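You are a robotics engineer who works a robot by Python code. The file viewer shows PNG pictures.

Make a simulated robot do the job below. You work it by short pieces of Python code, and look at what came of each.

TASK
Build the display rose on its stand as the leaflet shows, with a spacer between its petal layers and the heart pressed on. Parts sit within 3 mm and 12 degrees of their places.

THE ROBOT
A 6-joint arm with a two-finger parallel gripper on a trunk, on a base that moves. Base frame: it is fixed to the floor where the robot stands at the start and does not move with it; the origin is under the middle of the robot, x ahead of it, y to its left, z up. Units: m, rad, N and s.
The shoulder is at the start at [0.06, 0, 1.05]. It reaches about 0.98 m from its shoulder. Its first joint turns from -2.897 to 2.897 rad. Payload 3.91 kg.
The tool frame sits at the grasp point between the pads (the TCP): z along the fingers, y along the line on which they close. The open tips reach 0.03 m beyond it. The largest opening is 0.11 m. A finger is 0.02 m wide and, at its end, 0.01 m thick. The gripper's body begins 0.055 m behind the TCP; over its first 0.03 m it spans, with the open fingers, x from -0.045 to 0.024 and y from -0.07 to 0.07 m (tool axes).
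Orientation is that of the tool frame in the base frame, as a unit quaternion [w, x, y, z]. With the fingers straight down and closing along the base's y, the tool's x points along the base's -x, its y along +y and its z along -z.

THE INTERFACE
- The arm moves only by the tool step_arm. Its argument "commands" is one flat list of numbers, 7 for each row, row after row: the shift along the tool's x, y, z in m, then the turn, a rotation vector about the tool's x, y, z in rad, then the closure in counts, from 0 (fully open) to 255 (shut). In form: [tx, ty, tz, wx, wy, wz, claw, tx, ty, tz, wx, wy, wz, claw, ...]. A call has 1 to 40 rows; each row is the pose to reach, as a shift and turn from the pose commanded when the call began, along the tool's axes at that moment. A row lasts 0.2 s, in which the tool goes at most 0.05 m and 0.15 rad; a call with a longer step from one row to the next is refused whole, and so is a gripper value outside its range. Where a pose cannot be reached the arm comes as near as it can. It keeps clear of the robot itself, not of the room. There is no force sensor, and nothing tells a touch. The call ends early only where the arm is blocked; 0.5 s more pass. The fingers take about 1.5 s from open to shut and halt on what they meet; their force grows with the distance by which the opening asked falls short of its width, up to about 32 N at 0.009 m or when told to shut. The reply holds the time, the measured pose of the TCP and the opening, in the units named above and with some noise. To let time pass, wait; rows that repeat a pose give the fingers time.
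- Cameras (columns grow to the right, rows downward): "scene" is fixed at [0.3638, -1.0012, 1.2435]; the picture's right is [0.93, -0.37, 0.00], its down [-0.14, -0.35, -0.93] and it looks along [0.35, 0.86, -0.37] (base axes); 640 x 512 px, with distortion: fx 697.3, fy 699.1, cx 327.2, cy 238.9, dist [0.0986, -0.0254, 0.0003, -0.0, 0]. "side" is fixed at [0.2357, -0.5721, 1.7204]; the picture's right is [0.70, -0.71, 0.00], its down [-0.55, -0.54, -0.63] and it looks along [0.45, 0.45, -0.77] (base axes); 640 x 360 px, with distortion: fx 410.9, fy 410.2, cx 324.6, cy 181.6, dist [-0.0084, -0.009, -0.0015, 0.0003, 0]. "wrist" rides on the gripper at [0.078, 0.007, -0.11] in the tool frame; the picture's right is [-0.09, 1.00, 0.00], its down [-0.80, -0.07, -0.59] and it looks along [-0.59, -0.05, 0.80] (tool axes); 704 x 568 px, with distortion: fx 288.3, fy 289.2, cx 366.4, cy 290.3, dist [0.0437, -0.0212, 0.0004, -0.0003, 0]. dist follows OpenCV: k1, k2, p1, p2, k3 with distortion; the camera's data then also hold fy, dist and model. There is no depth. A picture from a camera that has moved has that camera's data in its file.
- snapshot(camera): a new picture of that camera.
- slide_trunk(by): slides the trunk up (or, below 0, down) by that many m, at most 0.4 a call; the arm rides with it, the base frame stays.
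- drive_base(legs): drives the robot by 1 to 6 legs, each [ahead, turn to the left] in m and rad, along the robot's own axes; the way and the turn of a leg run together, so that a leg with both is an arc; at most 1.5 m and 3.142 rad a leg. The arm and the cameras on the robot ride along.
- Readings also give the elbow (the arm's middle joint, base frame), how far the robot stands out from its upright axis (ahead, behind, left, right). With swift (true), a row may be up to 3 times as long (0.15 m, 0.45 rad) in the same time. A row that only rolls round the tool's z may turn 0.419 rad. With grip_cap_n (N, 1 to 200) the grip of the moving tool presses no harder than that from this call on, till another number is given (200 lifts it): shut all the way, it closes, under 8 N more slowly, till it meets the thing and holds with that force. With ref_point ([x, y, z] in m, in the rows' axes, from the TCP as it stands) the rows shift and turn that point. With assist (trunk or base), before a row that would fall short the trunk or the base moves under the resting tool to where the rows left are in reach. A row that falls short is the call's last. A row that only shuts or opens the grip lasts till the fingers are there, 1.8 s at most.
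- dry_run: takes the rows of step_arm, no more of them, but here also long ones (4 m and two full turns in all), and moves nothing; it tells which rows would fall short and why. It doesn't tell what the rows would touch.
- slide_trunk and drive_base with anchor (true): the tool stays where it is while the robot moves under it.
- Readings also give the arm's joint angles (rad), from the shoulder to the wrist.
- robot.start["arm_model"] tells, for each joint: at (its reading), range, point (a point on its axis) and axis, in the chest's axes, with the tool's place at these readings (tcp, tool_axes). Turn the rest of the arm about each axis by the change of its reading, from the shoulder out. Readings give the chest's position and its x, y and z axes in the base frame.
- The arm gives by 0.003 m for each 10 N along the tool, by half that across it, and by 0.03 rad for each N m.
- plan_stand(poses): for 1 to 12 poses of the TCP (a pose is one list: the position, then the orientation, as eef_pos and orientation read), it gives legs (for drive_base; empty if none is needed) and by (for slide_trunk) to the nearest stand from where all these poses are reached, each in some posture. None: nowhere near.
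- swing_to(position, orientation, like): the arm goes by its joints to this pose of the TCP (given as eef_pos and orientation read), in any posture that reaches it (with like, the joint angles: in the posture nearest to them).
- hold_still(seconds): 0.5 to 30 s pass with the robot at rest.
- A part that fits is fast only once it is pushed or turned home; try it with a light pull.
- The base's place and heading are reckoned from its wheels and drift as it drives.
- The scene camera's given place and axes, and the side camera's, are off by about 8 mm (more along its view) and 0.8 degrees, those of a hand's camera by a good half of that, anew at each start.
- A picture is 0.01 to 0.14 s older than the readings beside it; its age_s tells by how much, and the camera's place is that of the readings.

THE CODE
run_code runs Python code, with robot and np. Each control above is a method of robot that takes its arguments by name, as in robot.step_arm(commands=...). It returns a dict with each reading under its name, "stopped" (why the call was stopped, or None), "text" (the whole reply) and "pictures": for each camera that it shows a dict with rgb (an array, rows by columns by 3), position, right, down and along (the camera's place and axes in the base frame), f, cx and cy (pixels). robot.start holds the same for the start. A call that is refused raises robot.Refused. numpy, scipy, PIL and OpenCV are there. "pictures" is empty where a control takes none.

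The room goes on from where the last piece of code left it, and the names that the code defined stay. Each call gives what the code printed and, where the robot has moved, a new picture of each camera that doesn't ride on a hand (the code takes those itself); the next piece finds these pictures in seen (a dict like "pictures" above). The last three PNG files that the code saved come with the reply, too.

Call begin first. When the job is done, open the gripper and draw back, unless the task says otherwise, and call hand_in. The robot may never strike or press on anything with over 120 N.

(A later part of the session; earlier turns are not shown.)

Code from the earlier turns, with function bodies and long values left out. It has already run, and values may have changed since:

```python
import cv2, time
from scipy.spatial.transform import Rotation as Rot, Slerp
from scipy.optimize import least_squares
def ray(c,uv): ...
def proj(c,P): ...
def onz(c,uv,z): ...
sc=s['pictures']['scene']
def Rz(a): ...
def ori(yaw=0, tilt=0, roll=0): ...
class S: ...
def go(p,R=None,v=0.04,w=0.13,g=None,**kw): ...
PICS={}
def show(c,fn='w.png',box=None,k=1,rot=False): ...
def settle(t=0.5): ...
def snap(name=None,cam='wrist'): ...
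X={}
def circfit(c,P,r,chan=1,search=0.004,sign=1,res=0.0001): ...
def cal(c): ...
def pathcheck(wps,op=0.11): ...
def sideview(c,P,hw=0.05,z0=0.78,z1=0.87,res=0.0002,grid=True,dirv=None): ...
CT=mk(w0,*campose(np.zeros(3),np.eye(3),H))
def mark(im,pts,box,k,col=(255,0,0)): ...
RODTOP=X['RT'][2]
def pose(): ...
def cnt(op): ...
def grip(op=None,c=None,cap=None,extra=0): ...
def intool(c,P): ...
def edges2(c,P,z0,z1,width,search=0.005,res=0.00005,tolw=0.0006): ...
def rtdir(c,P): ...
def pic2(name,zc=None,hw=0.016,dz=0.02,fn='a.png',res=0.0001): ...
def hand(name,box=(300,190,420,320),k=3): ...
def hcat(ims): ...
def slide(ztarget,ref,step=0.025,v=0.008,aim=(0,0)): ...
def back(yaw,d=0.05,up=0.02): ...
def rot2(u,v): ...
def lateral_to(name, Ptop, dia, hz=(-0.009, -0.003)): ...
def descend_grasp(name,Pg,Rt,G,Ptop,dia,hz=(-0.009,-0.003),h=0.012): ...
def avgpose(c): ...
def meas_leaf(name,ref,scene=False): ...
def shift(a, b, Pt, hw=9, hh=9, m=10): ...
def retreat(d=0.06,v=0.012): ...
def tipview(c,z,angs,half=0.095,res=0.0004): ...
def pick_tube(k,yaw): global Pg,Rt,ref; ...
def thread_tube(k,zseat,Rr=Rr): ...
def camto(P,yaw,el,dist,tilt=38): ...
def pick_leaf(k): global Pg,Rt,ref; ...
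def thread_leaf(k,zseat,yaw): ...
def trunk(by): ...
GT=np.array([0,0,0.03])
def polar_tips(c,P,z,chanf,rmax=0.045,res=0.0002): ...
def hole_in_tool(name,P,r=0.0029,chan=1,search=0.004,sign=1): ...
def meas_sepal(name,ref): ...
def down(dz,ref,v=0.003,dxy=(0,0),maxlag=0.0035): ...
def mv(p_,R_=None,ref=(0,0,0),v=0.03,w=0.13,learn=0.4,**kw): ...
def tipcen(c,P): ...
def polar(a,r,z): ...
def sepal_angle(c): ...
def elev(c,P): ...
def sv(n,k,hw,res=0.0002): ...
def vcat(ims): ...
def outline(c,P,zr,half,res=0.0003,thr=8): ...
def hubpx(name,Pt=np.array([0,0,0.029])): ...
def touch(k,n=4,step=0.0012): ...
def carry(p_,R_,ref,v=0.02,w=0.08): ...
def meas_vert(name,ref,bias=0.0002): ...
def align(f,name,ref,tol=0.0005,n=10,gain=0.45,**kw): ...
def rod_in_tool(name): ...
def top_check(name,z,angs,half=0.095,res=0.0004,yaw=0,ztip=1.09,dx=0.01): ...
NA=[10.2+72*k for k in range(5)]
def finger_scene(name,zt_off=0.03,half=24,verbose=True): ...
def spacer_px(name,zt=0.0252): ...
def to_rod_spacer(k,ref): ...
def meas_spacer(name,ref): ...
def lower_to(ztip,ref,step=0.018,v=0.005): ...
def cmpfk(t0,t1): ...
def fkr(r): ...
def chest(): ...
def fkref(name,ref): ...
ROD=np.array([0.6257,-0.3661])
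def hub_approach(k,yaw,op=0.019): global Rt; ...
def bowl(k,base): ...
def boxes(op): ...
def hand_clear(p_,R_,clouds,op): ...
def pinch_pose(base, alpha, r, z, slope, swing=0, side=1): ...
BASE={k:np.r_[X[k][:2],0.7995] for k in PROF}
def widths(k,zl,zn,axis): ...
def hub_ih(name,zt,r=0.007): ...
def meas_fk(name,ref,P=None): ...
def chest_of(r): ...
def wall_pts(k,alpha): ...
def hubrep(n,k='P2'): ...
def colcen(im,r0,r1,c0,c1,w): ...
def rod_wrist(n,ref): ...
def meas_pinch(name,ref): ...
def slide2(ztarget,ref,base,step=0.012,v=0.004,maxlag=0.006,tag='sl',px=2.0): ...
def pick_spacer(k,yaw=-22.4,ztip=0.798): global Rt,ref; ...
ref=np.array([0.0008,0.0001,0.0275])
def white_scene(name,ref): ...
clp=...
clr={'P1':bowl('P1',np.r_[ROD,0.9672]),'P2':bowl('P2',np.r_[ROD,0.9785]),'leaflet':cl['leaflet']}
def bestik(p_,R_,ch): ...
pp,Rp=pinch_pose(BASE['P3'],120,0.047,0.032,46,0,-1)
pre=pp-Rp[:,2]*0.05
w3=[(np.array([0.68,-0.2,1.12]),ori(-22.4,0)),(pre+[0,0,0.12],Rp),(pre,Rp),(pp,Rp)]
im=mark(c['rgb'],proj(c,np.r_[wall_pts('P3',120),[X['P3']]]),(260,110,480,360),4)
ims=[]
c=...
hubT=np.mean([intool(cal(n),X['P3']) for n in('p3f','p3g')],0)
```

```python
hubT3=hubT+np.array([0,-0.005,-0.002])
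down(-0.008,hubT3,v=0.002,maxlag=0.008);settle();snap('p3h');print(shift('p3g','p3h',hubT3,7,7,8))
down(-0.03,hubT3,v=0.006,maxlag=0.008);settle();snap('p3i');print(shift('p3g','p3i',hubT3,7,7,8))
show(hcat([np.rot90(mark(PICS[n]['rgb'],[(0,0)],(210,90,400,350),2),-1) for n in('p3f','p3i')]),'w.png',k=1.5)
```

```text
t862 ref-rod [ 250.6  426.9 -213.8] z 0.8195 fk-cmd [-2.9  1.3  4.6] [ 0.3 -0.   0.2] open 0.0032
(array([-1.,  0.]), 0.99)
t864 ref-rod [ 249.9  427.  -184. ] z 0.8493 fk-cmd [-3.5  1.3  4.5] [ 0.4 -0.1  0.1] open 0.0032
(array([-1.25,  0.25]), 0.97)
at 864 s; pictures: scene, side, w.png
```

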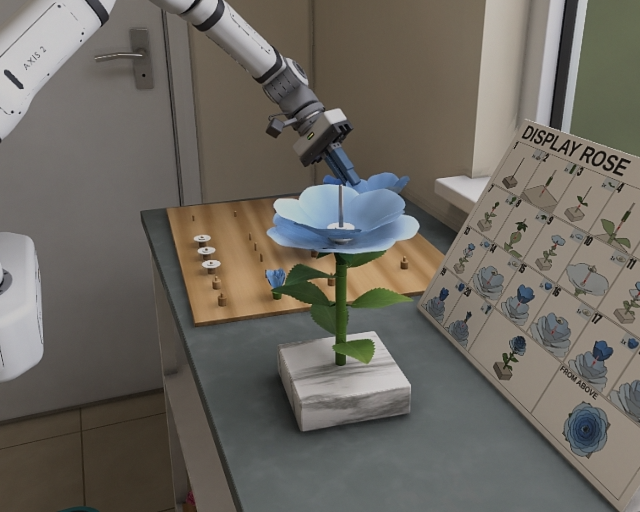

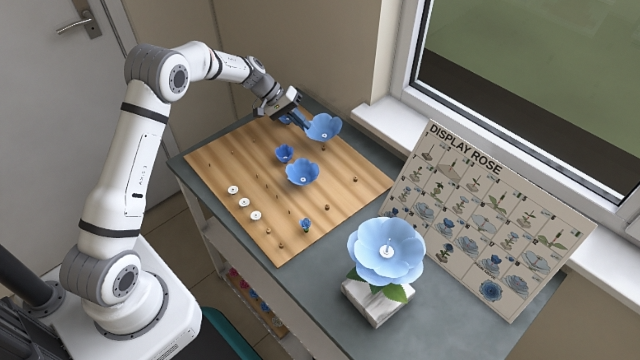

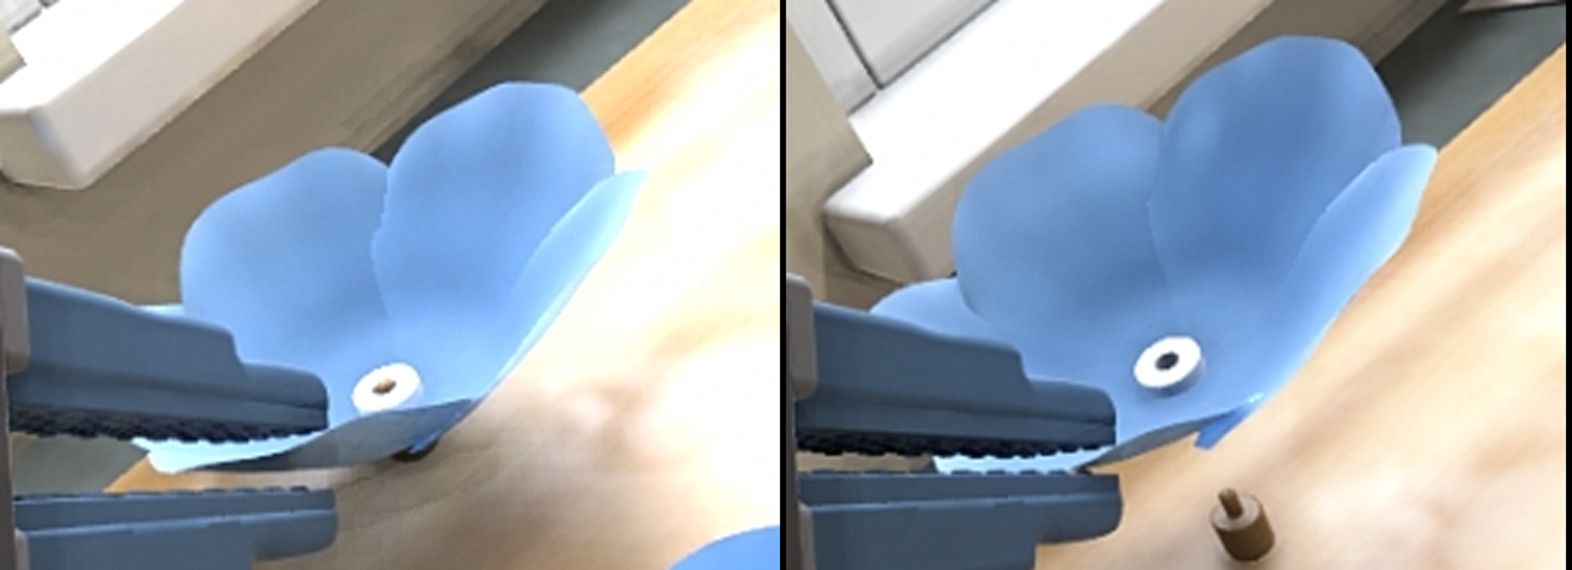

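```python
def unrot(pts,box=(210,90,400,350),k=3): return np.array([[box[0]+(r+0.5)/k-0.5,box[3]-(c_+0.5)/k-0.5] for c_,r in pts])
uf=unrot([(388,166),(615,173),(184,305),(386,386)]);ui=unrot([(377,123),(615,148),(172,279),(381,360)])
c=cal('p3f');hub0=onz(c,uf[3],0.806);print(hub0-X['P3'])
for u in uf[:3]:
    P=onz(c,u,0.836)-hub0;print(np.hypot(*P[:2]),np.degrees(np.arctan2(P[1],P[0])))
ang=[-60,-132,12]
def npts(x): return np.array([hub0+[x[0]*np.cos(np.radians(a+x[2])),x[0]*np.sin(np.radians(a+x[2])),x[1]] for a in ang])
o=least_squares(lambda x:(proj(c,npts(x))-uf[:3]).ravel(),[0.05,0.03,0]);print(o.x,o.fun.round(1))
M=[]
for P,u in zip(npts(o.x),uf[:3]):
    o_,d=ray(c,u);M.append(o_+d*((P-o_)@d))
M=np.array([intool(c,P) for P in M+[hub0]]);pin=intool(c,BASE['P3']+[0.052*np.cos(np.radians(120)),0.052*np.sin(np.radians(120)),0.036])
def res(x):
    R_=Rot.from_rotvec(x[:3]).as_matrix();Q=(M-pin)@R_.T+pin+x[3:]
    return np.r_[(proj(CT,Q)-ui).ravel()/0.6,x[3:]/0.002]
o2=least_squares(res,np.zeros(6));dR=Rot.from_rotvec(o2.x[:3]).as_matrix();hubT3=dR@(M[3]-pin)+pin+o2.x[3:]
print(np.degrees(o2.x[:3]).round(1),(o2.x[3:]*1e3).round(1),o2.fun.round(1),hubT3*1e3)
print('sd',np.degrees(np.sqrt(np.diag(np.linalg.inv(o2.jac.T@o2.jac)))[:3]).round(1))
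Rlev=c['tR']@dR.T;Rq=Rz(-1.5)@Rlev;print(Rq.round(3),np.degrees(np.arcsin(-Rq[2,2])))
wps=[((0.86,0.06,0.95),Rp),((0.76,-0.08,1.12),Rq),((ROD[0],ROD[1],1.16),Rq),((ROD[0],ROD[1],1.045),Rq),((ROD[0],ROD[1],0.994),Rq)]
pathcheck([(np.array(P)-R_@hubT3,R_) for P,R_ in wps],0.003)
print(hand_clear(np.array(wps[-1][0])-Rq@hubT3,Rq,clr,0.003))
```

```text
[-0.0006  0.0009  0.    ]
0.04448271834280695 -61.18609484695223
0.05273468806368177 -136.30322948456867
0.0412968024433713 23.57032142392973
[0.053  0.0259 2.2173] [ 0.2 -0.7  1.8  0.7 -0.9  3.3]
[ 7.  -0.7  1.6] [0.2 1.3 0.8] [ 0.3  0.1 -0.3  0.1 -0.7 -0.   0.6 -0.2  0.1  0.7  0.4] [  0.0545 -23.4778  78.6863]
sd [0.7 0.8 0.3]
[[-0.87  -0.409  0.274]
 [-0.492  0.691 -0.53 ]
 [ 0.028 -0.596 -0.802]] 53.3419910435604
max joint step 0.09 rod 0.034 leaflet 0.289 lowest 0.878 q [ 0.53  0.08  0.    2.09 -0.7   0.52 -0.51]
P1 30(tip) P2 7(tip) leaflet 288(tip) lowest 1.012
at 864 s; pictures: none, as the robot has not moved
```

```python
wps[2]=((ROD[0],ROD[1],1.17),Rq)
for P,R_ in wps[:3]: carry(P,R_,hubT3,v=0.02,w=0.06)
settle();snap('p3j');print(shift('p3i','p3j',hubT3,7,7,8))
show(np.rot90(PICS['p3j']['rgb'],-1),'w.png')
s_=snap('p3j_s','scene');show(s_,'a.png',box=(260,0,420,80),k=6)
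```

```text
t866 at [0.8587 0.0601 0.9498] e [-1.3  0.1 -0.2] rot [0.5 0.  0.1] open 0.0032 q [-0.41  0.63  0.    1.46 -0.86  1.13  0.31]
t869 at [ 0.762  -0.0805  1.118 ] e [ 2.  -0.5 -2. ] rot [ 0.1 -0.1 -0. ] open 0.0032 q [-0.18  0.2   0.    1.58 -0.65  1.22 -0.16]
t873 at [ 0.6261 -0.3677  1.1698] e [ 0.4 -1.6 -0.2] rot [ 0.  -0.2 -0. ] open 0.0032 q [ 0.53 -0.03  0.    1.72 -0.41  0.93 -0.89]
(array([-0.25,  0.  ]), 0.98)
at 873 s; pictures: scene, side, w.png, a.png
```

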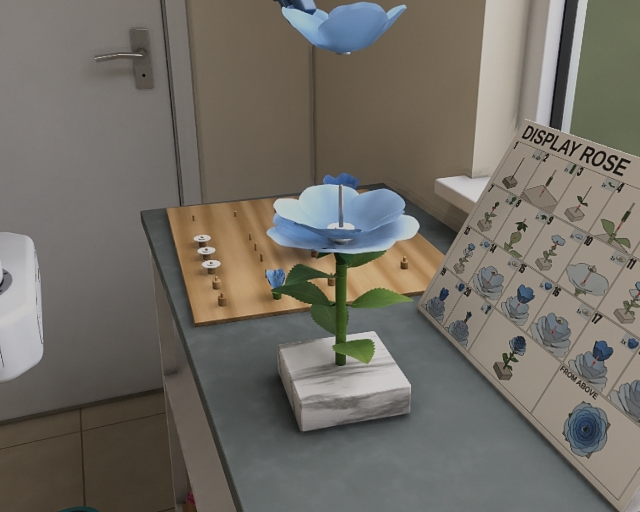

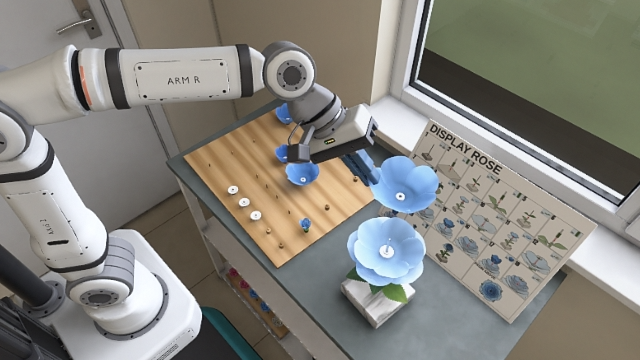

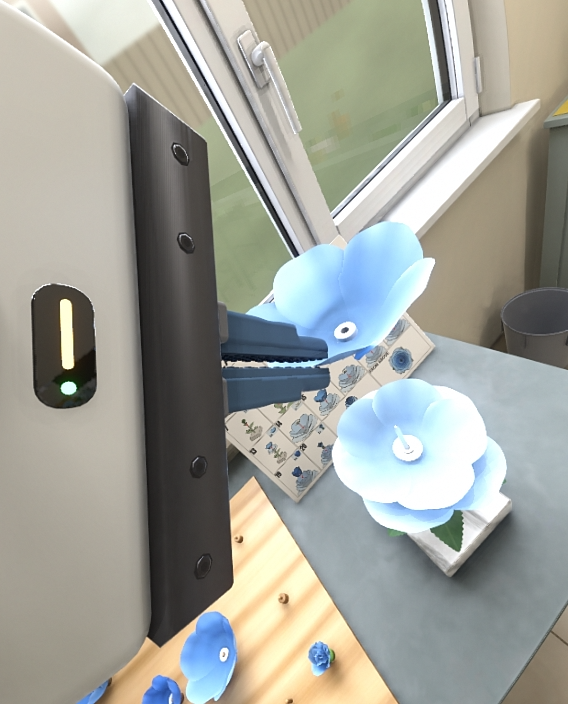

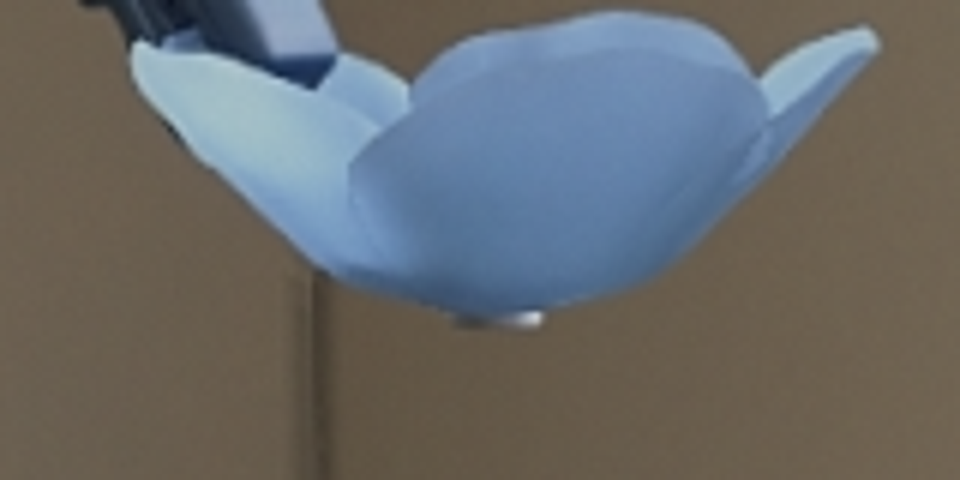

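```python
print(proj(sc,np.r_[ROD,1.1205-0.0063])[1]-(107-1.2),proj(sc,np.r_[ROD,1.1698-0.0063])[1]-53.0)
c=cal('p3j');Q,s_=circfit(c,c['tp']+c['tR']@hubT3,0.0029,chan=1,res=0.00005,search=0.003);print(intool(c,Q)*1e3,s_)
hubT3=intool(c,Q)
def rod_wrist(n,ref,zlo=0.992,gap=0.027):
    c=cal(n);P=c['tp']+c['tR']@ref;zt=min(RODTOP-0.003,P[2]-gap)
    u,w_=edges2(c,np.r_[ROD,RODTOP],max(zlo,zt-0.025),zt,0.005,0.004);rt=rtdir(c,np.r_[ROD,RODTOP])
    return (P[:2]-ROD)@rt-u,u,w_,rt
ims=[]
for z in(1.10,1.07,1.055):
    carry(np.r_[ROD,z],Rq,hubT3,v=0.012);settle();n='p3k%d'%(z*1000);snap(n);snap(n+'_s','scene');print(rod_wrist(n,hubT3))
    ims.append(sideview(cal(n),np.r_[ROD,RODTOP],0.02,0.975,1.08,0.00012))
show(hcat(ims),'w.png')
show(hcat([cv2.resize(PICS[n+'_s']['rgb'][100:200,310:372],None,fx=6,fy=6,interpolation=cv2.INTER_CUBIC) for n in('p3k1100','p3k1070','p3k1055')]),'a.png')
```

```text
-5.7139726662503705 -5.458060502831927
[ -0.3508 -23.8054  78.9174] 101.73130798339844
t875 at [ 0.6269 -0.3667  1.0997] e [ 1.2 -0.6 -0.3] rot [ 0.1 -0.2 -0.1] open 0.0032 q [ 0.53 -0.01  0.    1.89 -0.48  0.76 -0.78]
(np.float64(-0.0006903455512860264), np.float64(0.00047499999999999973), 0.00475, array([-0.527 , -0.8499]))
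t877 at [ 0.6256 -0.3658  1.0698] e [-0.1  0.3 -0.2] rot [ 0.  -0.2 -0. ] open 0.0032 q [ 0.53  0.    0.    1.96 -0.52  0.69 -0.72]
(np.float64(-0.0003917565619708907), np.float64(2.499999999999898e-05), 0.005050000000000001, array([-0.5272, -0.8498]))
t878 at [ 0.6254 -0.3658  1.0543] e [-0.3  0.3 -0.7] rot [ 0.1 -0.1 -0. ] open 0.0032 q [ 0.53  0.01  0.    1.99 -0.55  0.65 -0.69]
(np.float64(-0.0005641374660672841), np.float64(0.000449999999999999), 0.0051, array([-0.5268, -0.85  ]))
at 878 s; pictures: scene, side, w.png, a.png
```

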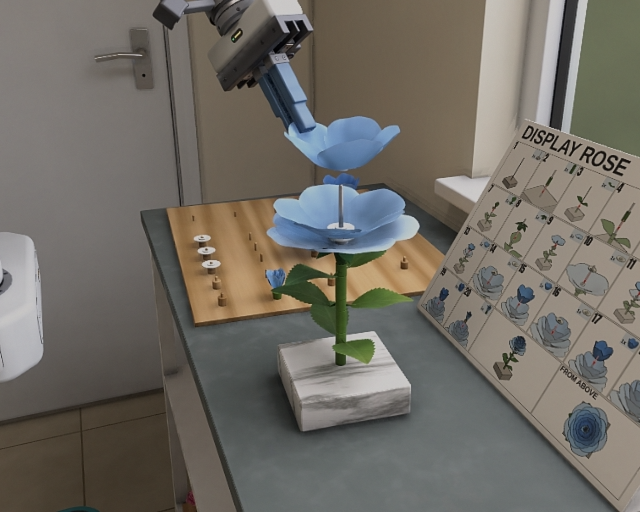

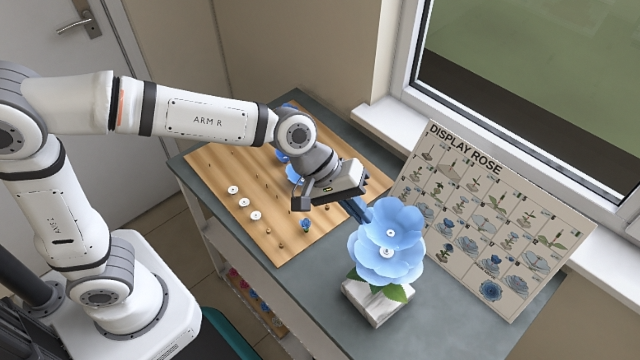

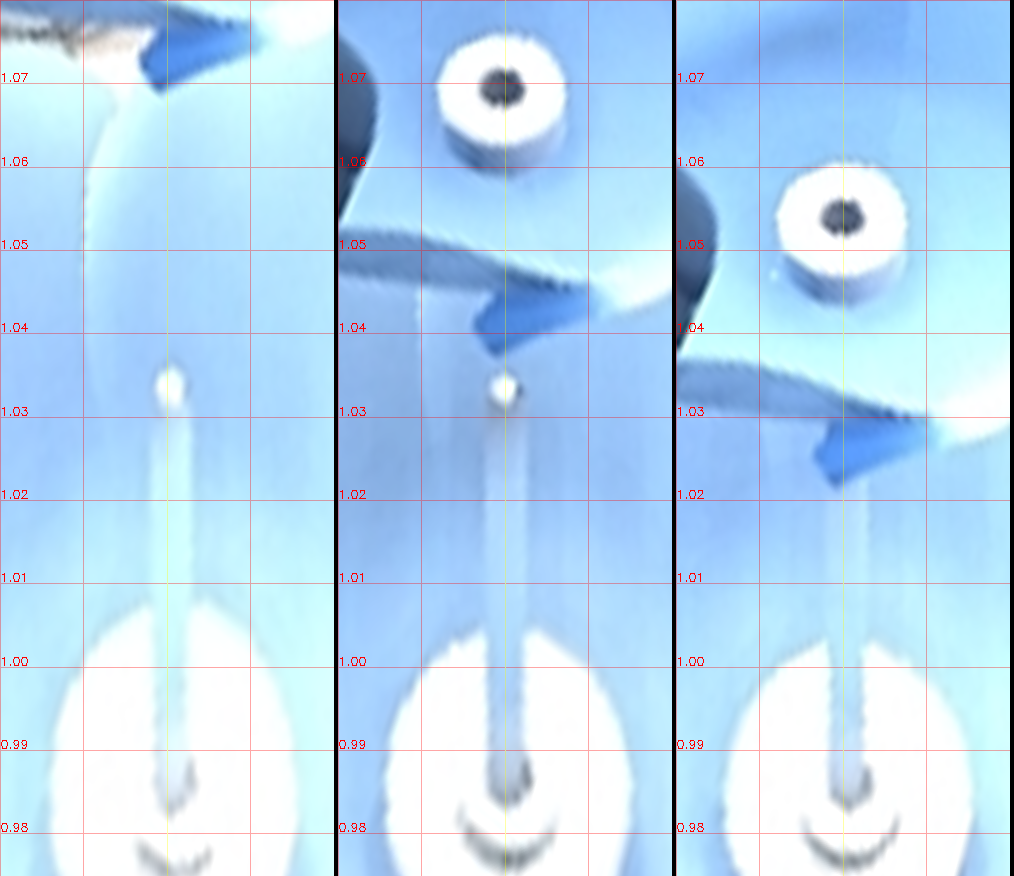

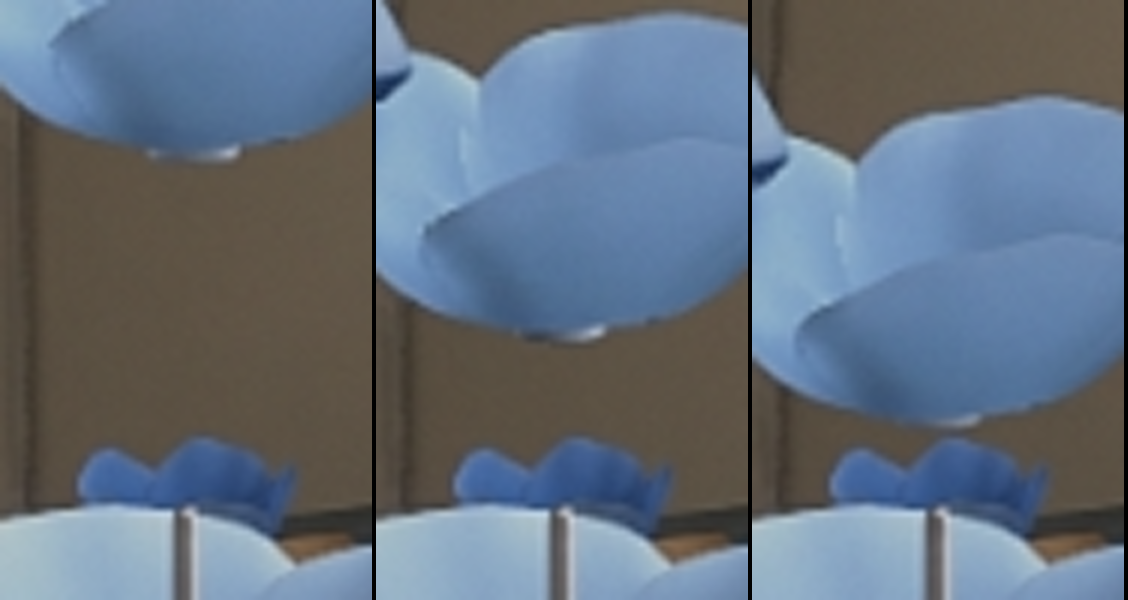

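```python
def meas_pinch(name,ref,gap=0.034,zlo=0.989):
    snap(name);snap(name+'_s','scene');F=fkref(name,ref)[:2]-ROD
    l,u,w_,rt=rod_wrist(name,ref,zlo,gap);dp=np.array([-rt[1],rt[0]])
    if not(0.004<w_<0.0056 and abs(u)<0.0012): l=F@rt;print('(rod not seen)',end='')
    e=rt*(0.7*l+0.3*F@rt)+dp*(F@dp);print('lat %.2f u %.2f w %.1f FK'%(l*1e3,u*1e3,w_*1e3),(F*1e3).round(2),'e',(e*1e3).round(2),'z %.4f'%fkref(name,ref)[2]);return e
carry(np.r_[ROD,1.0435],Rq,hubT3,v=0.004);settle()
ok=align(meas_pinch,'p3l',hubT3);print(ok)
ims=[]
if ok:
  for i,dz in enumerate((0.006,0.004,0.005)):
    down(dz,hubT3,v=0.002,maxlag=0.006);n='p3m%d'%i;snap(n);s_=shift('p3l',n,hubT3,9,9,8);print(s_)
    ims.append(sideview(cal(n),np.r_[ROD,RODTOP],0.015,1.005,1.05,0.0001))
    if abs(s_[0]).max()>1.6: break
  show(hcat(ims),'w.png')
```

```text
t879 at [ 0.6268 -0.3663  1.0437] e [ 1.1 -0.2  0.2] rot [ 0.1 -0.2 -0. ] open 0.0032 q [ 0.53  0.03  0.    2.   -0.57  0.63 -0.66]
lat -0.49 u 0.20 w 4.4 FK [ 0.51 -0.25] e [0.67 0.01] z 1.0439
lat 0.35 u 0.70 w 4.4 FK [ 0.43 -1.4 ] e [ 0.65 -1.03] z 1.0441
lat -0.72 u 0.45 w 4.4 FK [0.45 0.52] e [0.47 0.54] z 1.0439
lat -0.32 u 1.15 w 4.4 FK [ 0.17 -0.91] e [ 0.54 -0.31] z 1.0440
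lat -0.33 u -0.05 w 4.4 FK [ 0.25 -0.03] e [0.33 0.11] z 1.0435
True
t887 ref-rod [0.2 0.2 3.3] z 1.0366 fk-cmd [-1.3 -0.1  1.6] [ 0.1 -0.1 -0.1] open 0.0032
(array([0., 0.]), 1.0)
t888 ref-rod [-0.   0.2  0.6] z 1.0339 fk-cmd [-1.6 -0.   2.8] [ 0.1 -0.2 -0.1] open 0.0032
(array([-0.25,  0.  ]), 0.86)
t889 ref-rod [ 0.7  0.5 -3.4] z 1.0299 fk-cmd [-0.7  0.5  3.6] [-0.2 -0.2 -0.1] open 0.0032
(array([0.  , 0.25]), 0.79)
at 889 s; pictures: scene, side, w.png
```

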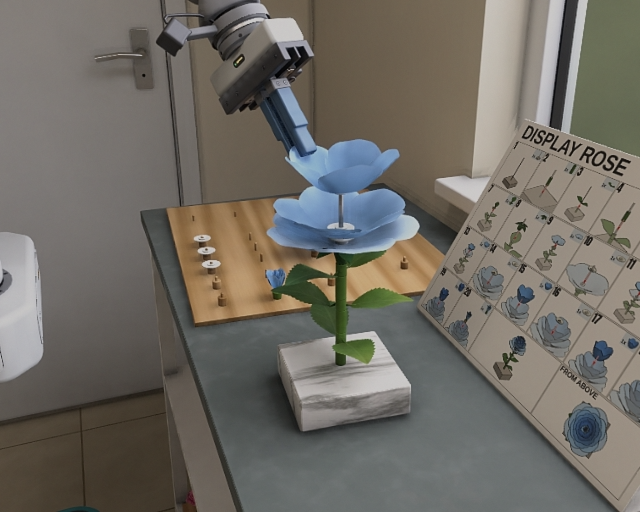

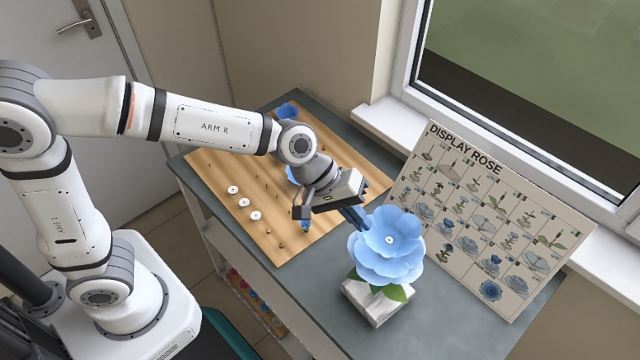

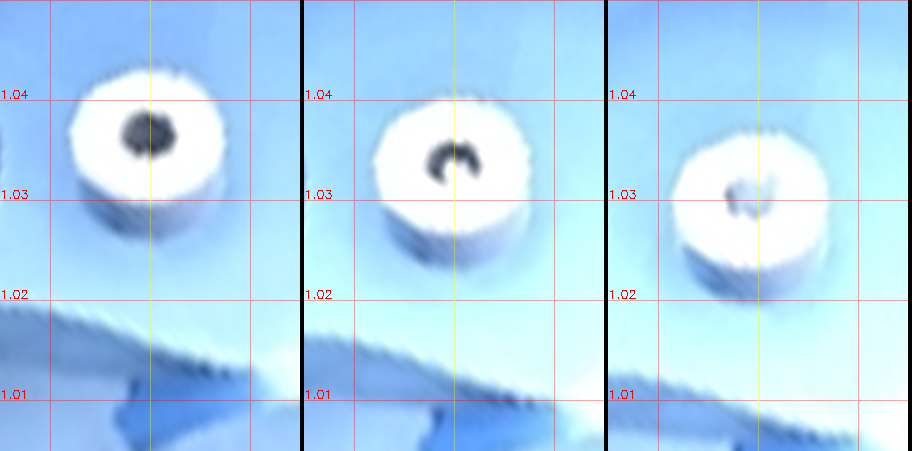

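```python
down(0.006,hubT3,v=0.002,dxy=(-0.0003,-0.0002),maxlag=0.006);snap('p3n');print(shift('p3l','p3n',hubT3,10,10,8))
print(slide2(0.9975,hubT3,'p3n',step=0.009,v=0.003))
snap('sl_s','scene');show(np.rot90(mark(PICS['sl']['rgb'],[(0,0)],(230,60,470,360),3),-1),'w.png');show(PICS['sl_s'],'a.png',box=(250,140,425,270),k=5)
```

```text
t890 ref-rod [  0.6  -0.1 -11.5] z 1.0218 fk-cmd [-0.6 -0.2  1.8] [ 0.1 -0.1 -0.1] open 0.0032
(array([-0.25,  0.  ]), 0.79)
t891 ref-rod [ -0.2  -0.6 -19.7] z 1.0136 fk-cmd [-1.3 -0.6  2.5] [ 0.  -0.2 -0. ] open 0.0032
    (array([0., 0.]), 0.99)
t892 ref-rod [ -0.9   0.2 -29.1] z 1.0042 fk-cmd [-2.1 -0.3  2.2] [0.  0.1 0.2] open 0.0032
    (array([-0.25,  0.25]), 0.98)
t893 ref-rod [ -0.8   0.2 -35.8] z 0.9975 fk-cmd [-2.  -0.1  2.4] [0.1 0.2 0. ] open 0.0032
    (array([-0.5,  0. ]), 0.98)
True
at 893 s; pictures: scene, side, w.png, a.png
```

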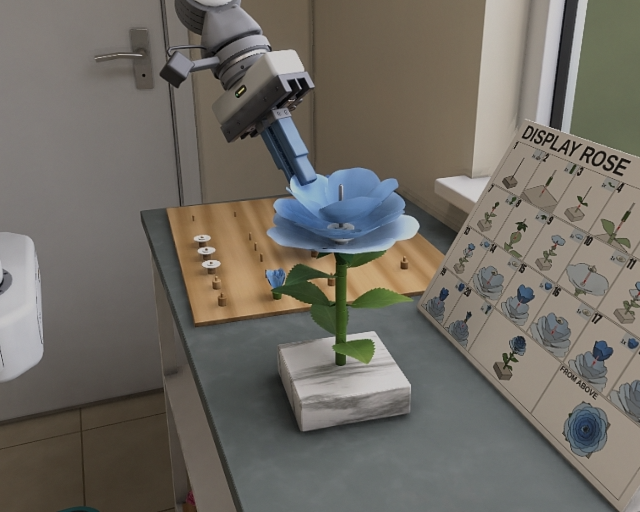

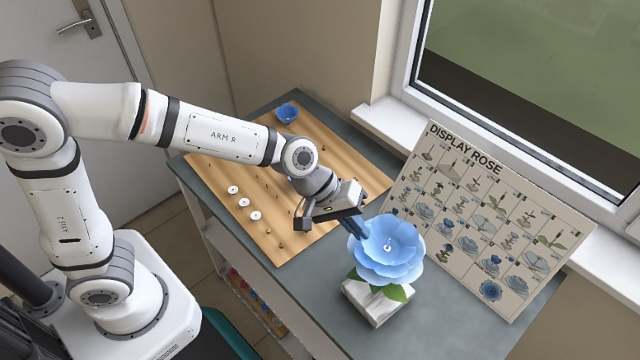

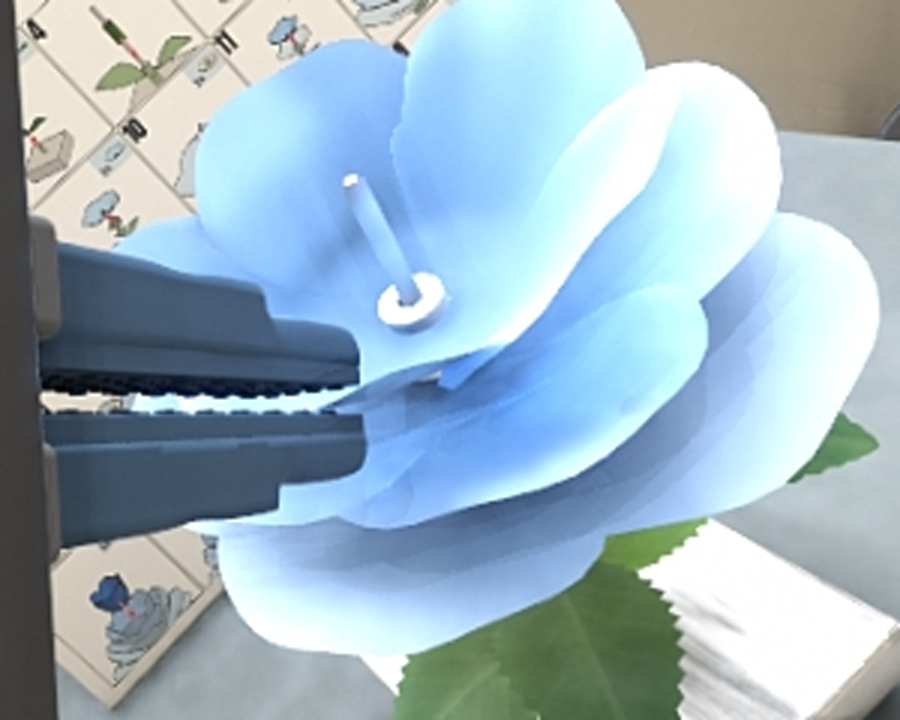

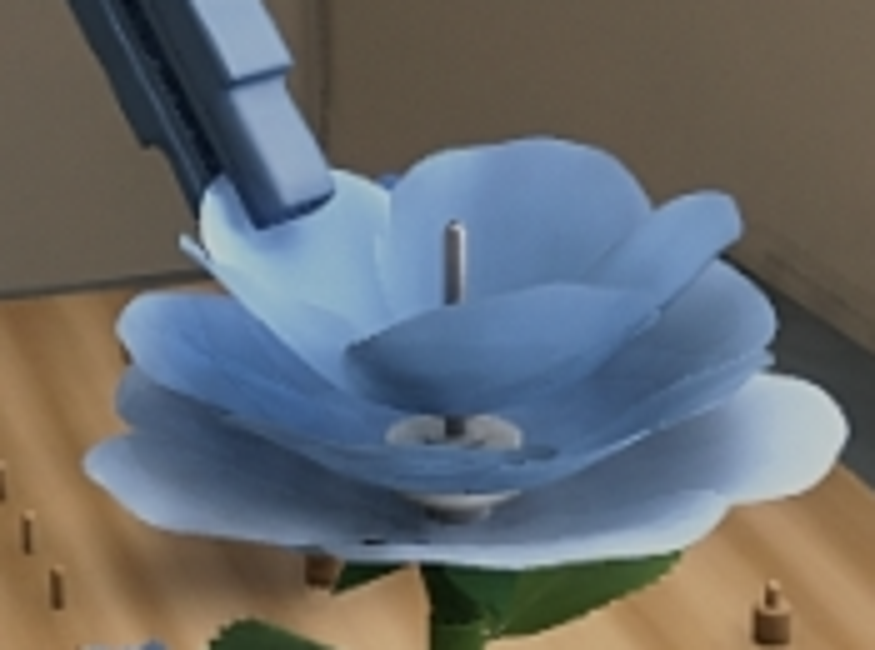

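```python
down(0.003,hubT3,0.002,dxy=(0.0004,0),maxlag=0.006);snap('p3o');print(shift('p3n','p3o',hubT3,10,10,8))
grip(0.012,extra=2);settle();snap('p3p');snap('p3p_s','scene');print(shift('p3o','p3p',hubT3,10,10,8))
show(vcat([np.rot90(mark(PICS[n]['rgb'],[(0,0)],(260,80,420,360),3),-1) for n in('p3o','p3p')]),'w.png');show(PICS['p3p_s'],'a.png',box=(250,140,425,270),k=5)
```

```text
t894 ref-rod [ -0.1   0.1 -38.2] z 0.9951 fk-cmd [-1.8 -0.2  2.9] [0.1 0.1 0.1] open 0.0032
(array([-0.25,  0.25]), 0.98)
grip 227 opening 0.0122
(array([ 2.75, -1.75]), 0.98)
at 896 s; pictures: scene, side, w.png, a.png
```

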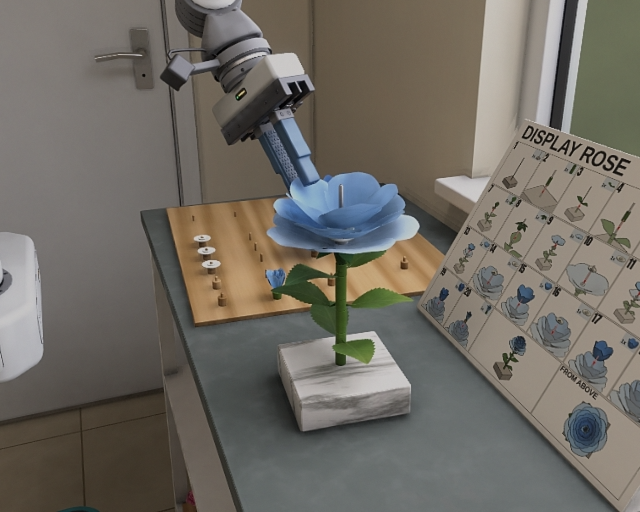

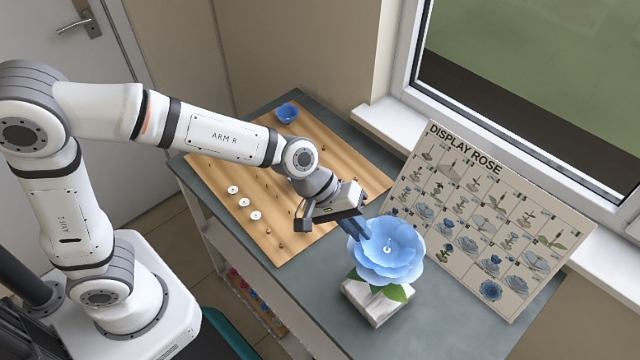

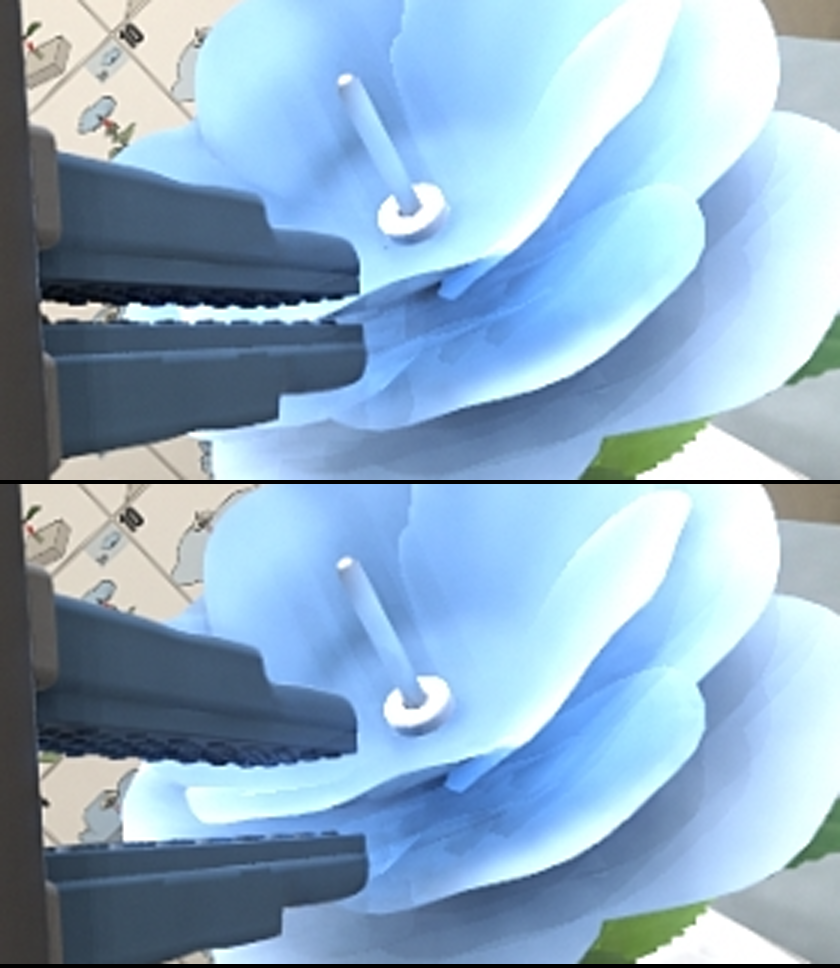

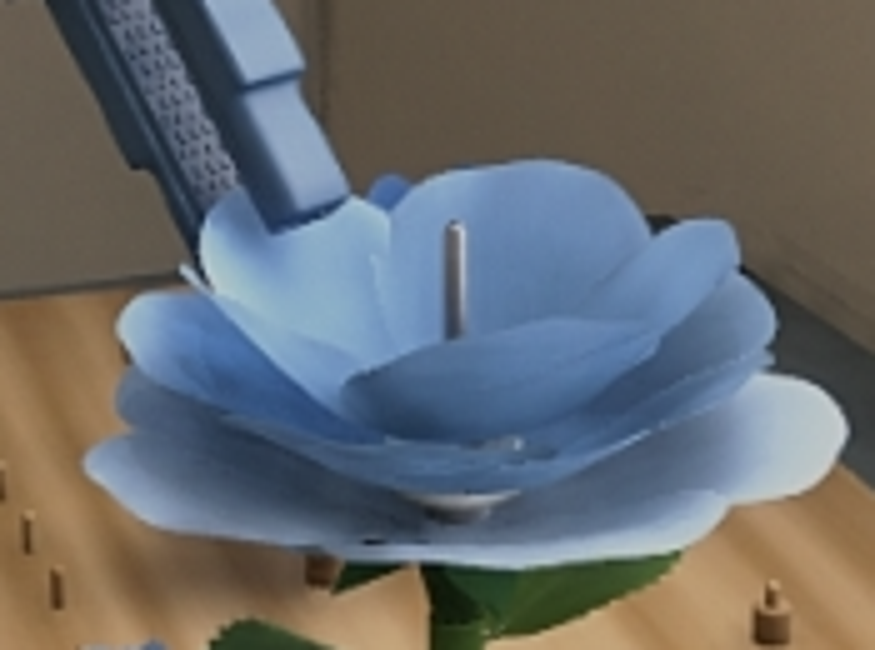

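```python
go(S.p-S.R[:,2]*0.022+S.R[:,1]*0.002,v=0.005,quiet=True);retreat(0.04,0.012);go(S.p+[0,0,0.03],v=0.02,quiet=True)
pathcheck([(np.r_[ROD+[-0.02,0.03],1.16],ori(-22.4,0))],0.014)
mv(np.r_[ROD+[-0.02,0.03],1.13],ori(-22.4,0),GT,v=0.03,w=0.12);grip(0.06)
im=top_check('p3top',1.0185,NA,yaw=-22.4,ztip=1.10,dx=0.03);show(im,'w.png',k=2)
```

```text
max joint step 0.07 rod 0.092 leaflet 0.337 lowest 1.085 q [ 0.69  0.31  0.    1.34  0.    1.49 -0.3 ]
t902 at [ 0.6058 -0.337   1.1305] e [ 0.1 -0.9  0.5] rot [ 0.3 -0.1  0.3] open 0.0122 q [ 0.69  0.31  0.    1.34  0.    1.49 -0.3 ]
grip 116 opening 0.0595
t904 at [ 0.6535 -0.377   1.0998] e [ 0.1  0.6 -0.2] rot [0.3 0.1 0.3] open 0.0595 q [ 0.69  0.49  0.    1.15  0.    1.5  -0.3 ]
at 904 s; pictures: scene, side, w.png
```

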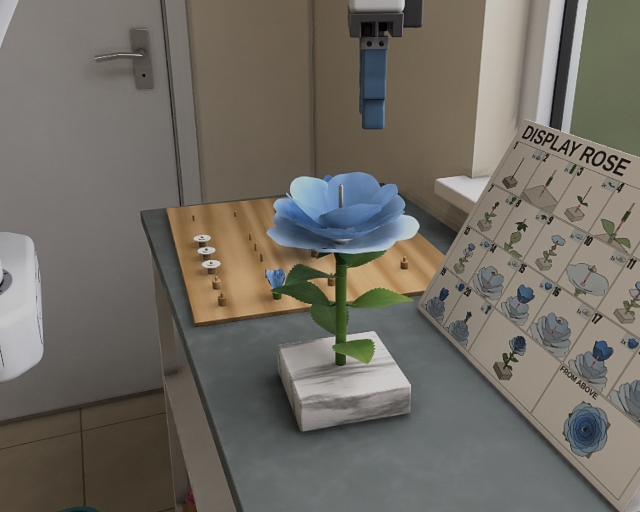

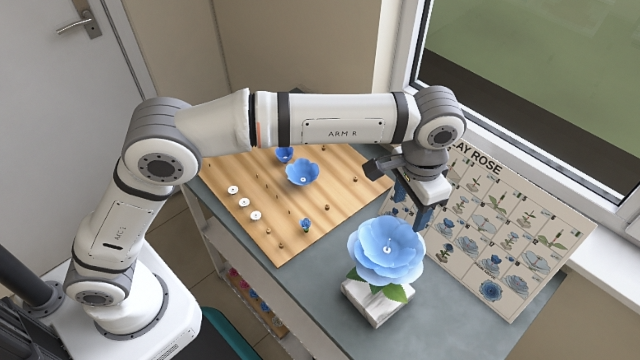

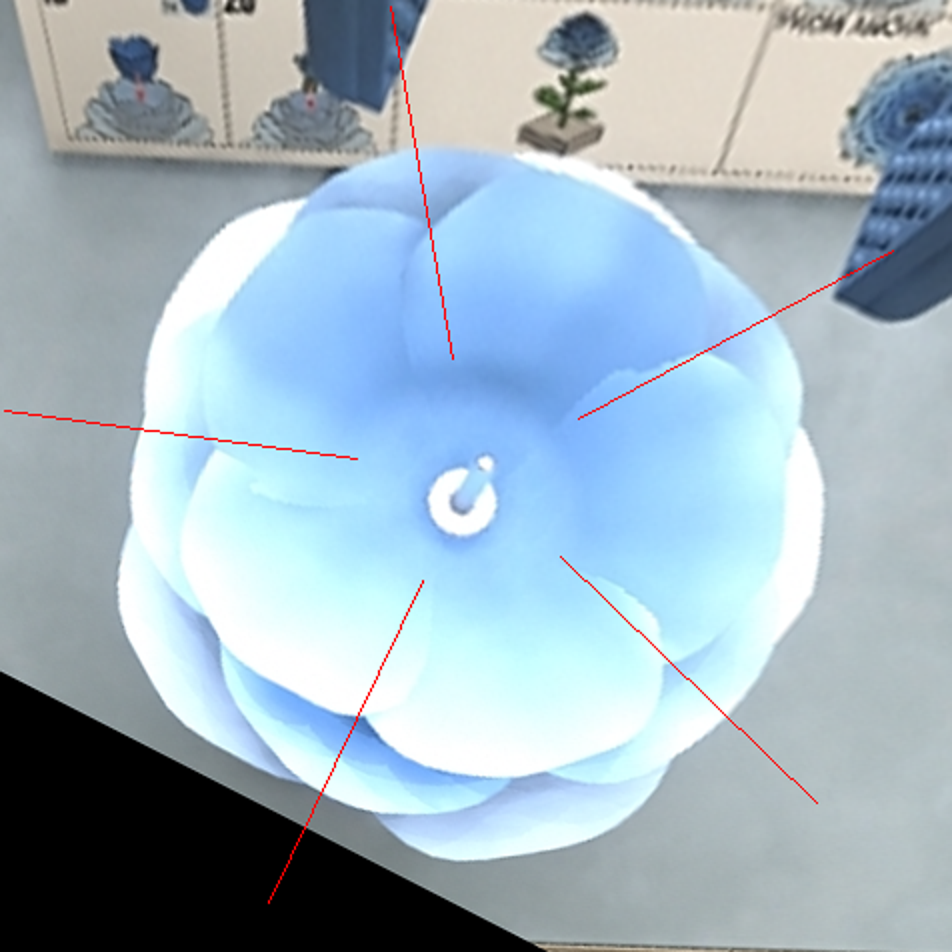

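```python
def take_spacer(k,ztip=0.798):
    global ref
    mv((0.58,-0.18,1.10),ori(-22.4,0),GT,v=0.04);mv(np.r_[X[k][:2],1.0],ori(-22.4,0),GT,v=0.04)
    pick_spacer(k,ztip=ztip)
    t=intool(cal(k+'b'),X[k]);grip(0.025,extra=2);settle();snap(k+'c')
    ref=np.array([0.0005,0.0001,t[2]])
    down(-0.004,ref,v=0.002,maxlag=0.006);settle();snap(k+'d');print(shift(k+'c',k+'d',np.array([0.008,0,0.026]),14,9,8),ref)
    print(spacer_px(k+'d',ref[2]-0.001))
    show(hcat([hand(k+n,(310,190,420,290),4) for n in 'bcd']),'w.png')
take_spacer('S3')
```

```text
t906 at [ 0.5793 -0.1808  1.1003] e [-0.7 -0.8  0.3] rot [ 0.1 -0.1  0.3] open 0.0595 q [ 0.44  0.04  0.    1.77  0.    1.33 -0.06]
t908 at [0.5579 0.0072 1.0013] e [-0.9 -0.8  1.3] rot [0.1 0.  0.3] open 0.0595 q [-0.02 -0.04  0.    2.13  0.    1.04  0.4 ]
t909 at [0.5593 0.0066 0.889 ] e [ 0.5 -1.4 -1. ] rot [ 0.3 -0.1  0.3] open 0.0595 q [-0.01  0.14  0.    2.29  0.01  0.71  0.4 ]
grip 167 opening 0.0377
t911 at [0.5586 0.0098 0.829 ] e [-0.2  1.9 -1. ] rot [0.3 0.  0.4] open 0.0377 q [-0.02  0.27  0.    2.34  0.01  0.53  0.4 ]
t912 at [0.5583 0.0084 0.8096] e [-0.4  0.4 -0.4] rot [0.3 0.  0.2] open 0.0377 q [-0.02  0.32  0.    2.35  0.01  0.47  0.4 ]
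seen off [-0.1 -0.5  0. ] in tool [-0.7 -0.8 38.6] score 64
seen off [ 0.8 -0.   0. ] in tool [-0.7 -1.1 39.7] score 66
seen off [ 1.3 -0.7  0. ] in tool [-0.9 -0.1 41.2] score 65
t917 ref-rod [ -66.8  374.4 -236.7] z 0.7966 fk-cmd [-2.7  1.   3.3] [ 0.2 -0.1  0.4] open 0.0377
seen off [-0.1 -0.4  0. ] in tool [-1.1 -0.3 25.3] score 69
grip 197 opening 0.0271
t920 ref-rod [ -67.5  374.  -227.9] z 0.8054 fk-cmd [-3.   0.3  3.3] [ 0.2 -0.1  0.2] open 0.0271
(array([0., 0.]), 0.99) [0.0005 0.0001 0.0253]
(array([-0.0006,  0.0002,  0.0223]), 136.87210083007812)
at 921 s; pictures: scene, side, w.png
```

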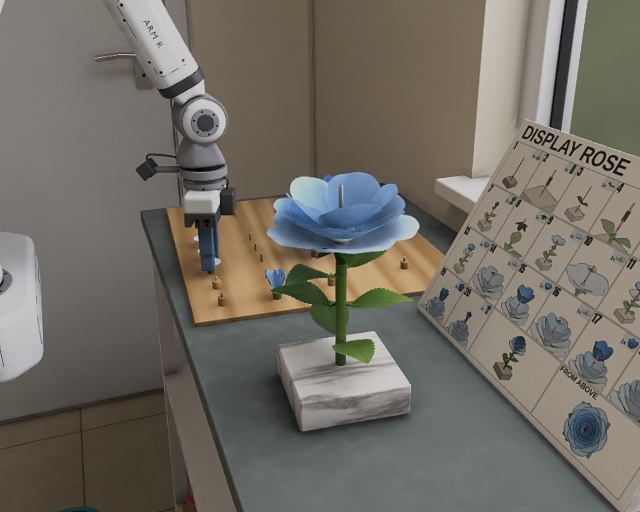

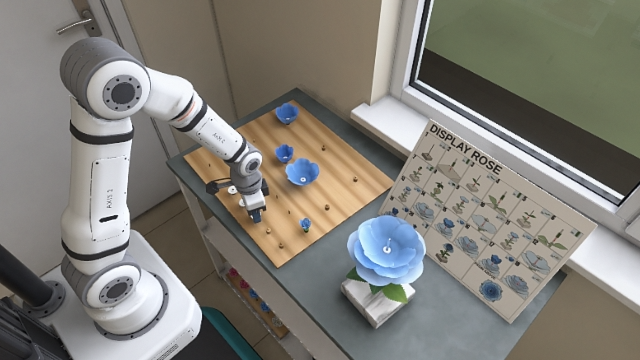

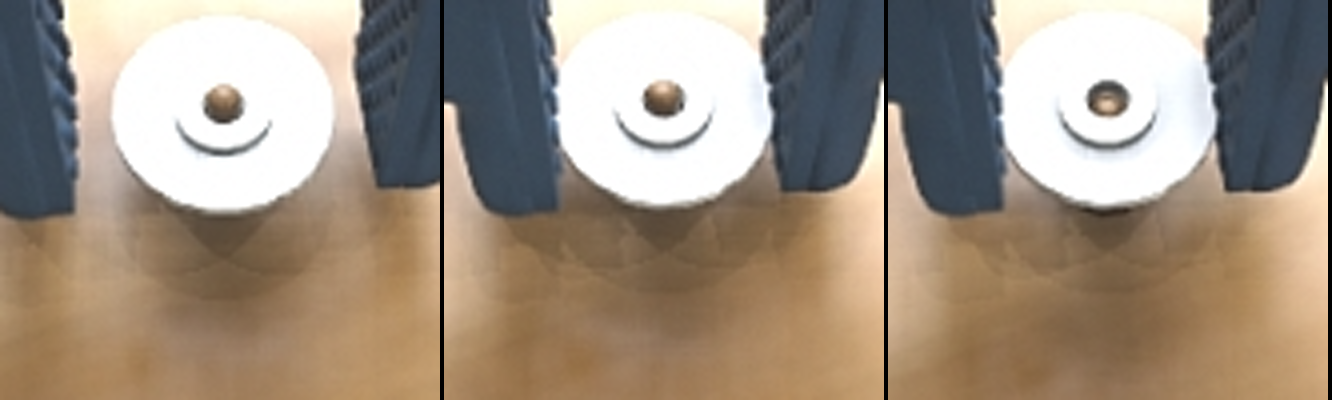

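```python
ref=np.array([-0.0013,0.0001,0.0255])
to_rod_spacer('S3',ref)
down(pose()[0][2]-ref[2]-RODTOP-0.004,ref,maxlag=0.006);settle()
print(align(meas_spacer,'S3g',ref))
print(spacer_px('S3h',ref[2]-0.001),fkref('S3g',ref))
pic2('S3g',1.035,0.02,0.02,res=0.00008)
```

```text
t922 at [0.5579 0.0091 0.8256] e [-0.9  1.1  0.6] rot [0.3 0.  0.3] open 0.0271 q [-0.02  0.28  0.    2.34  0.01  0.52  0.4 ]
t923 at [0.5587 0.0077 0.9011] e [-0.  -0.3  1.1] rot [ 0.3 -0.1  0.2] open 0.0271 q [-0.02  0.12  0.    2.28  0.01  0.74  0.4 ]
t926 at [ 0.5818 -0.1598  1.0853] e [1.8 0.2 0.3] rot [0.3 0.1 0.3] open 0.0271 q [ 0.4   0.04  0.    1.82  0.    1.29 -0.01]
t928 at [ 0.6251 -0.3674  1.0834] e [-0.6 -1.3 -1.6] rot [0.3 0.  0.4] open 0.0271 q [ 0.71  0.41  0.    1.32  0.    1.41 -0.32]
t929 at [ 0.6266 -0.3659  1.046 ] e [0.9 0.2 0.7] rot [0.3 0.1 0.3] open 0.0271 q [ 0.71  0.42  0.    1.42  0.    1.31 -0.32]
t930 ref-rod [ 0.5 -1.   3.5] z 1.0368 fk-cmd [-1.9 -1.6  2.7] [0.3 0.1 0.3] open 0.0271
w 22.0 centre 0.61 mm; readings 0.01 mm [-0.2 -0.6] white 1.48 w 26.9  e [ 1.18 -1.02]
w 22.1 centre -1.24 mm; readings -1.48 mm [-1.1  1.2] white -0.04 w 26.5  e [0.25 0.7 ]
w 22.0 centre -1.03 mm; readings -1.45 mm [-1.4  0.4] white -0.10 w 26.8  e [-0.1   0.02]
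True
(array([-0.0008,  0.0002,  0.0225]), 97.88481140136719) [ 0.6255 -0.3659  1.0372]
at 934 s; pictures: scene, side, a.png
```

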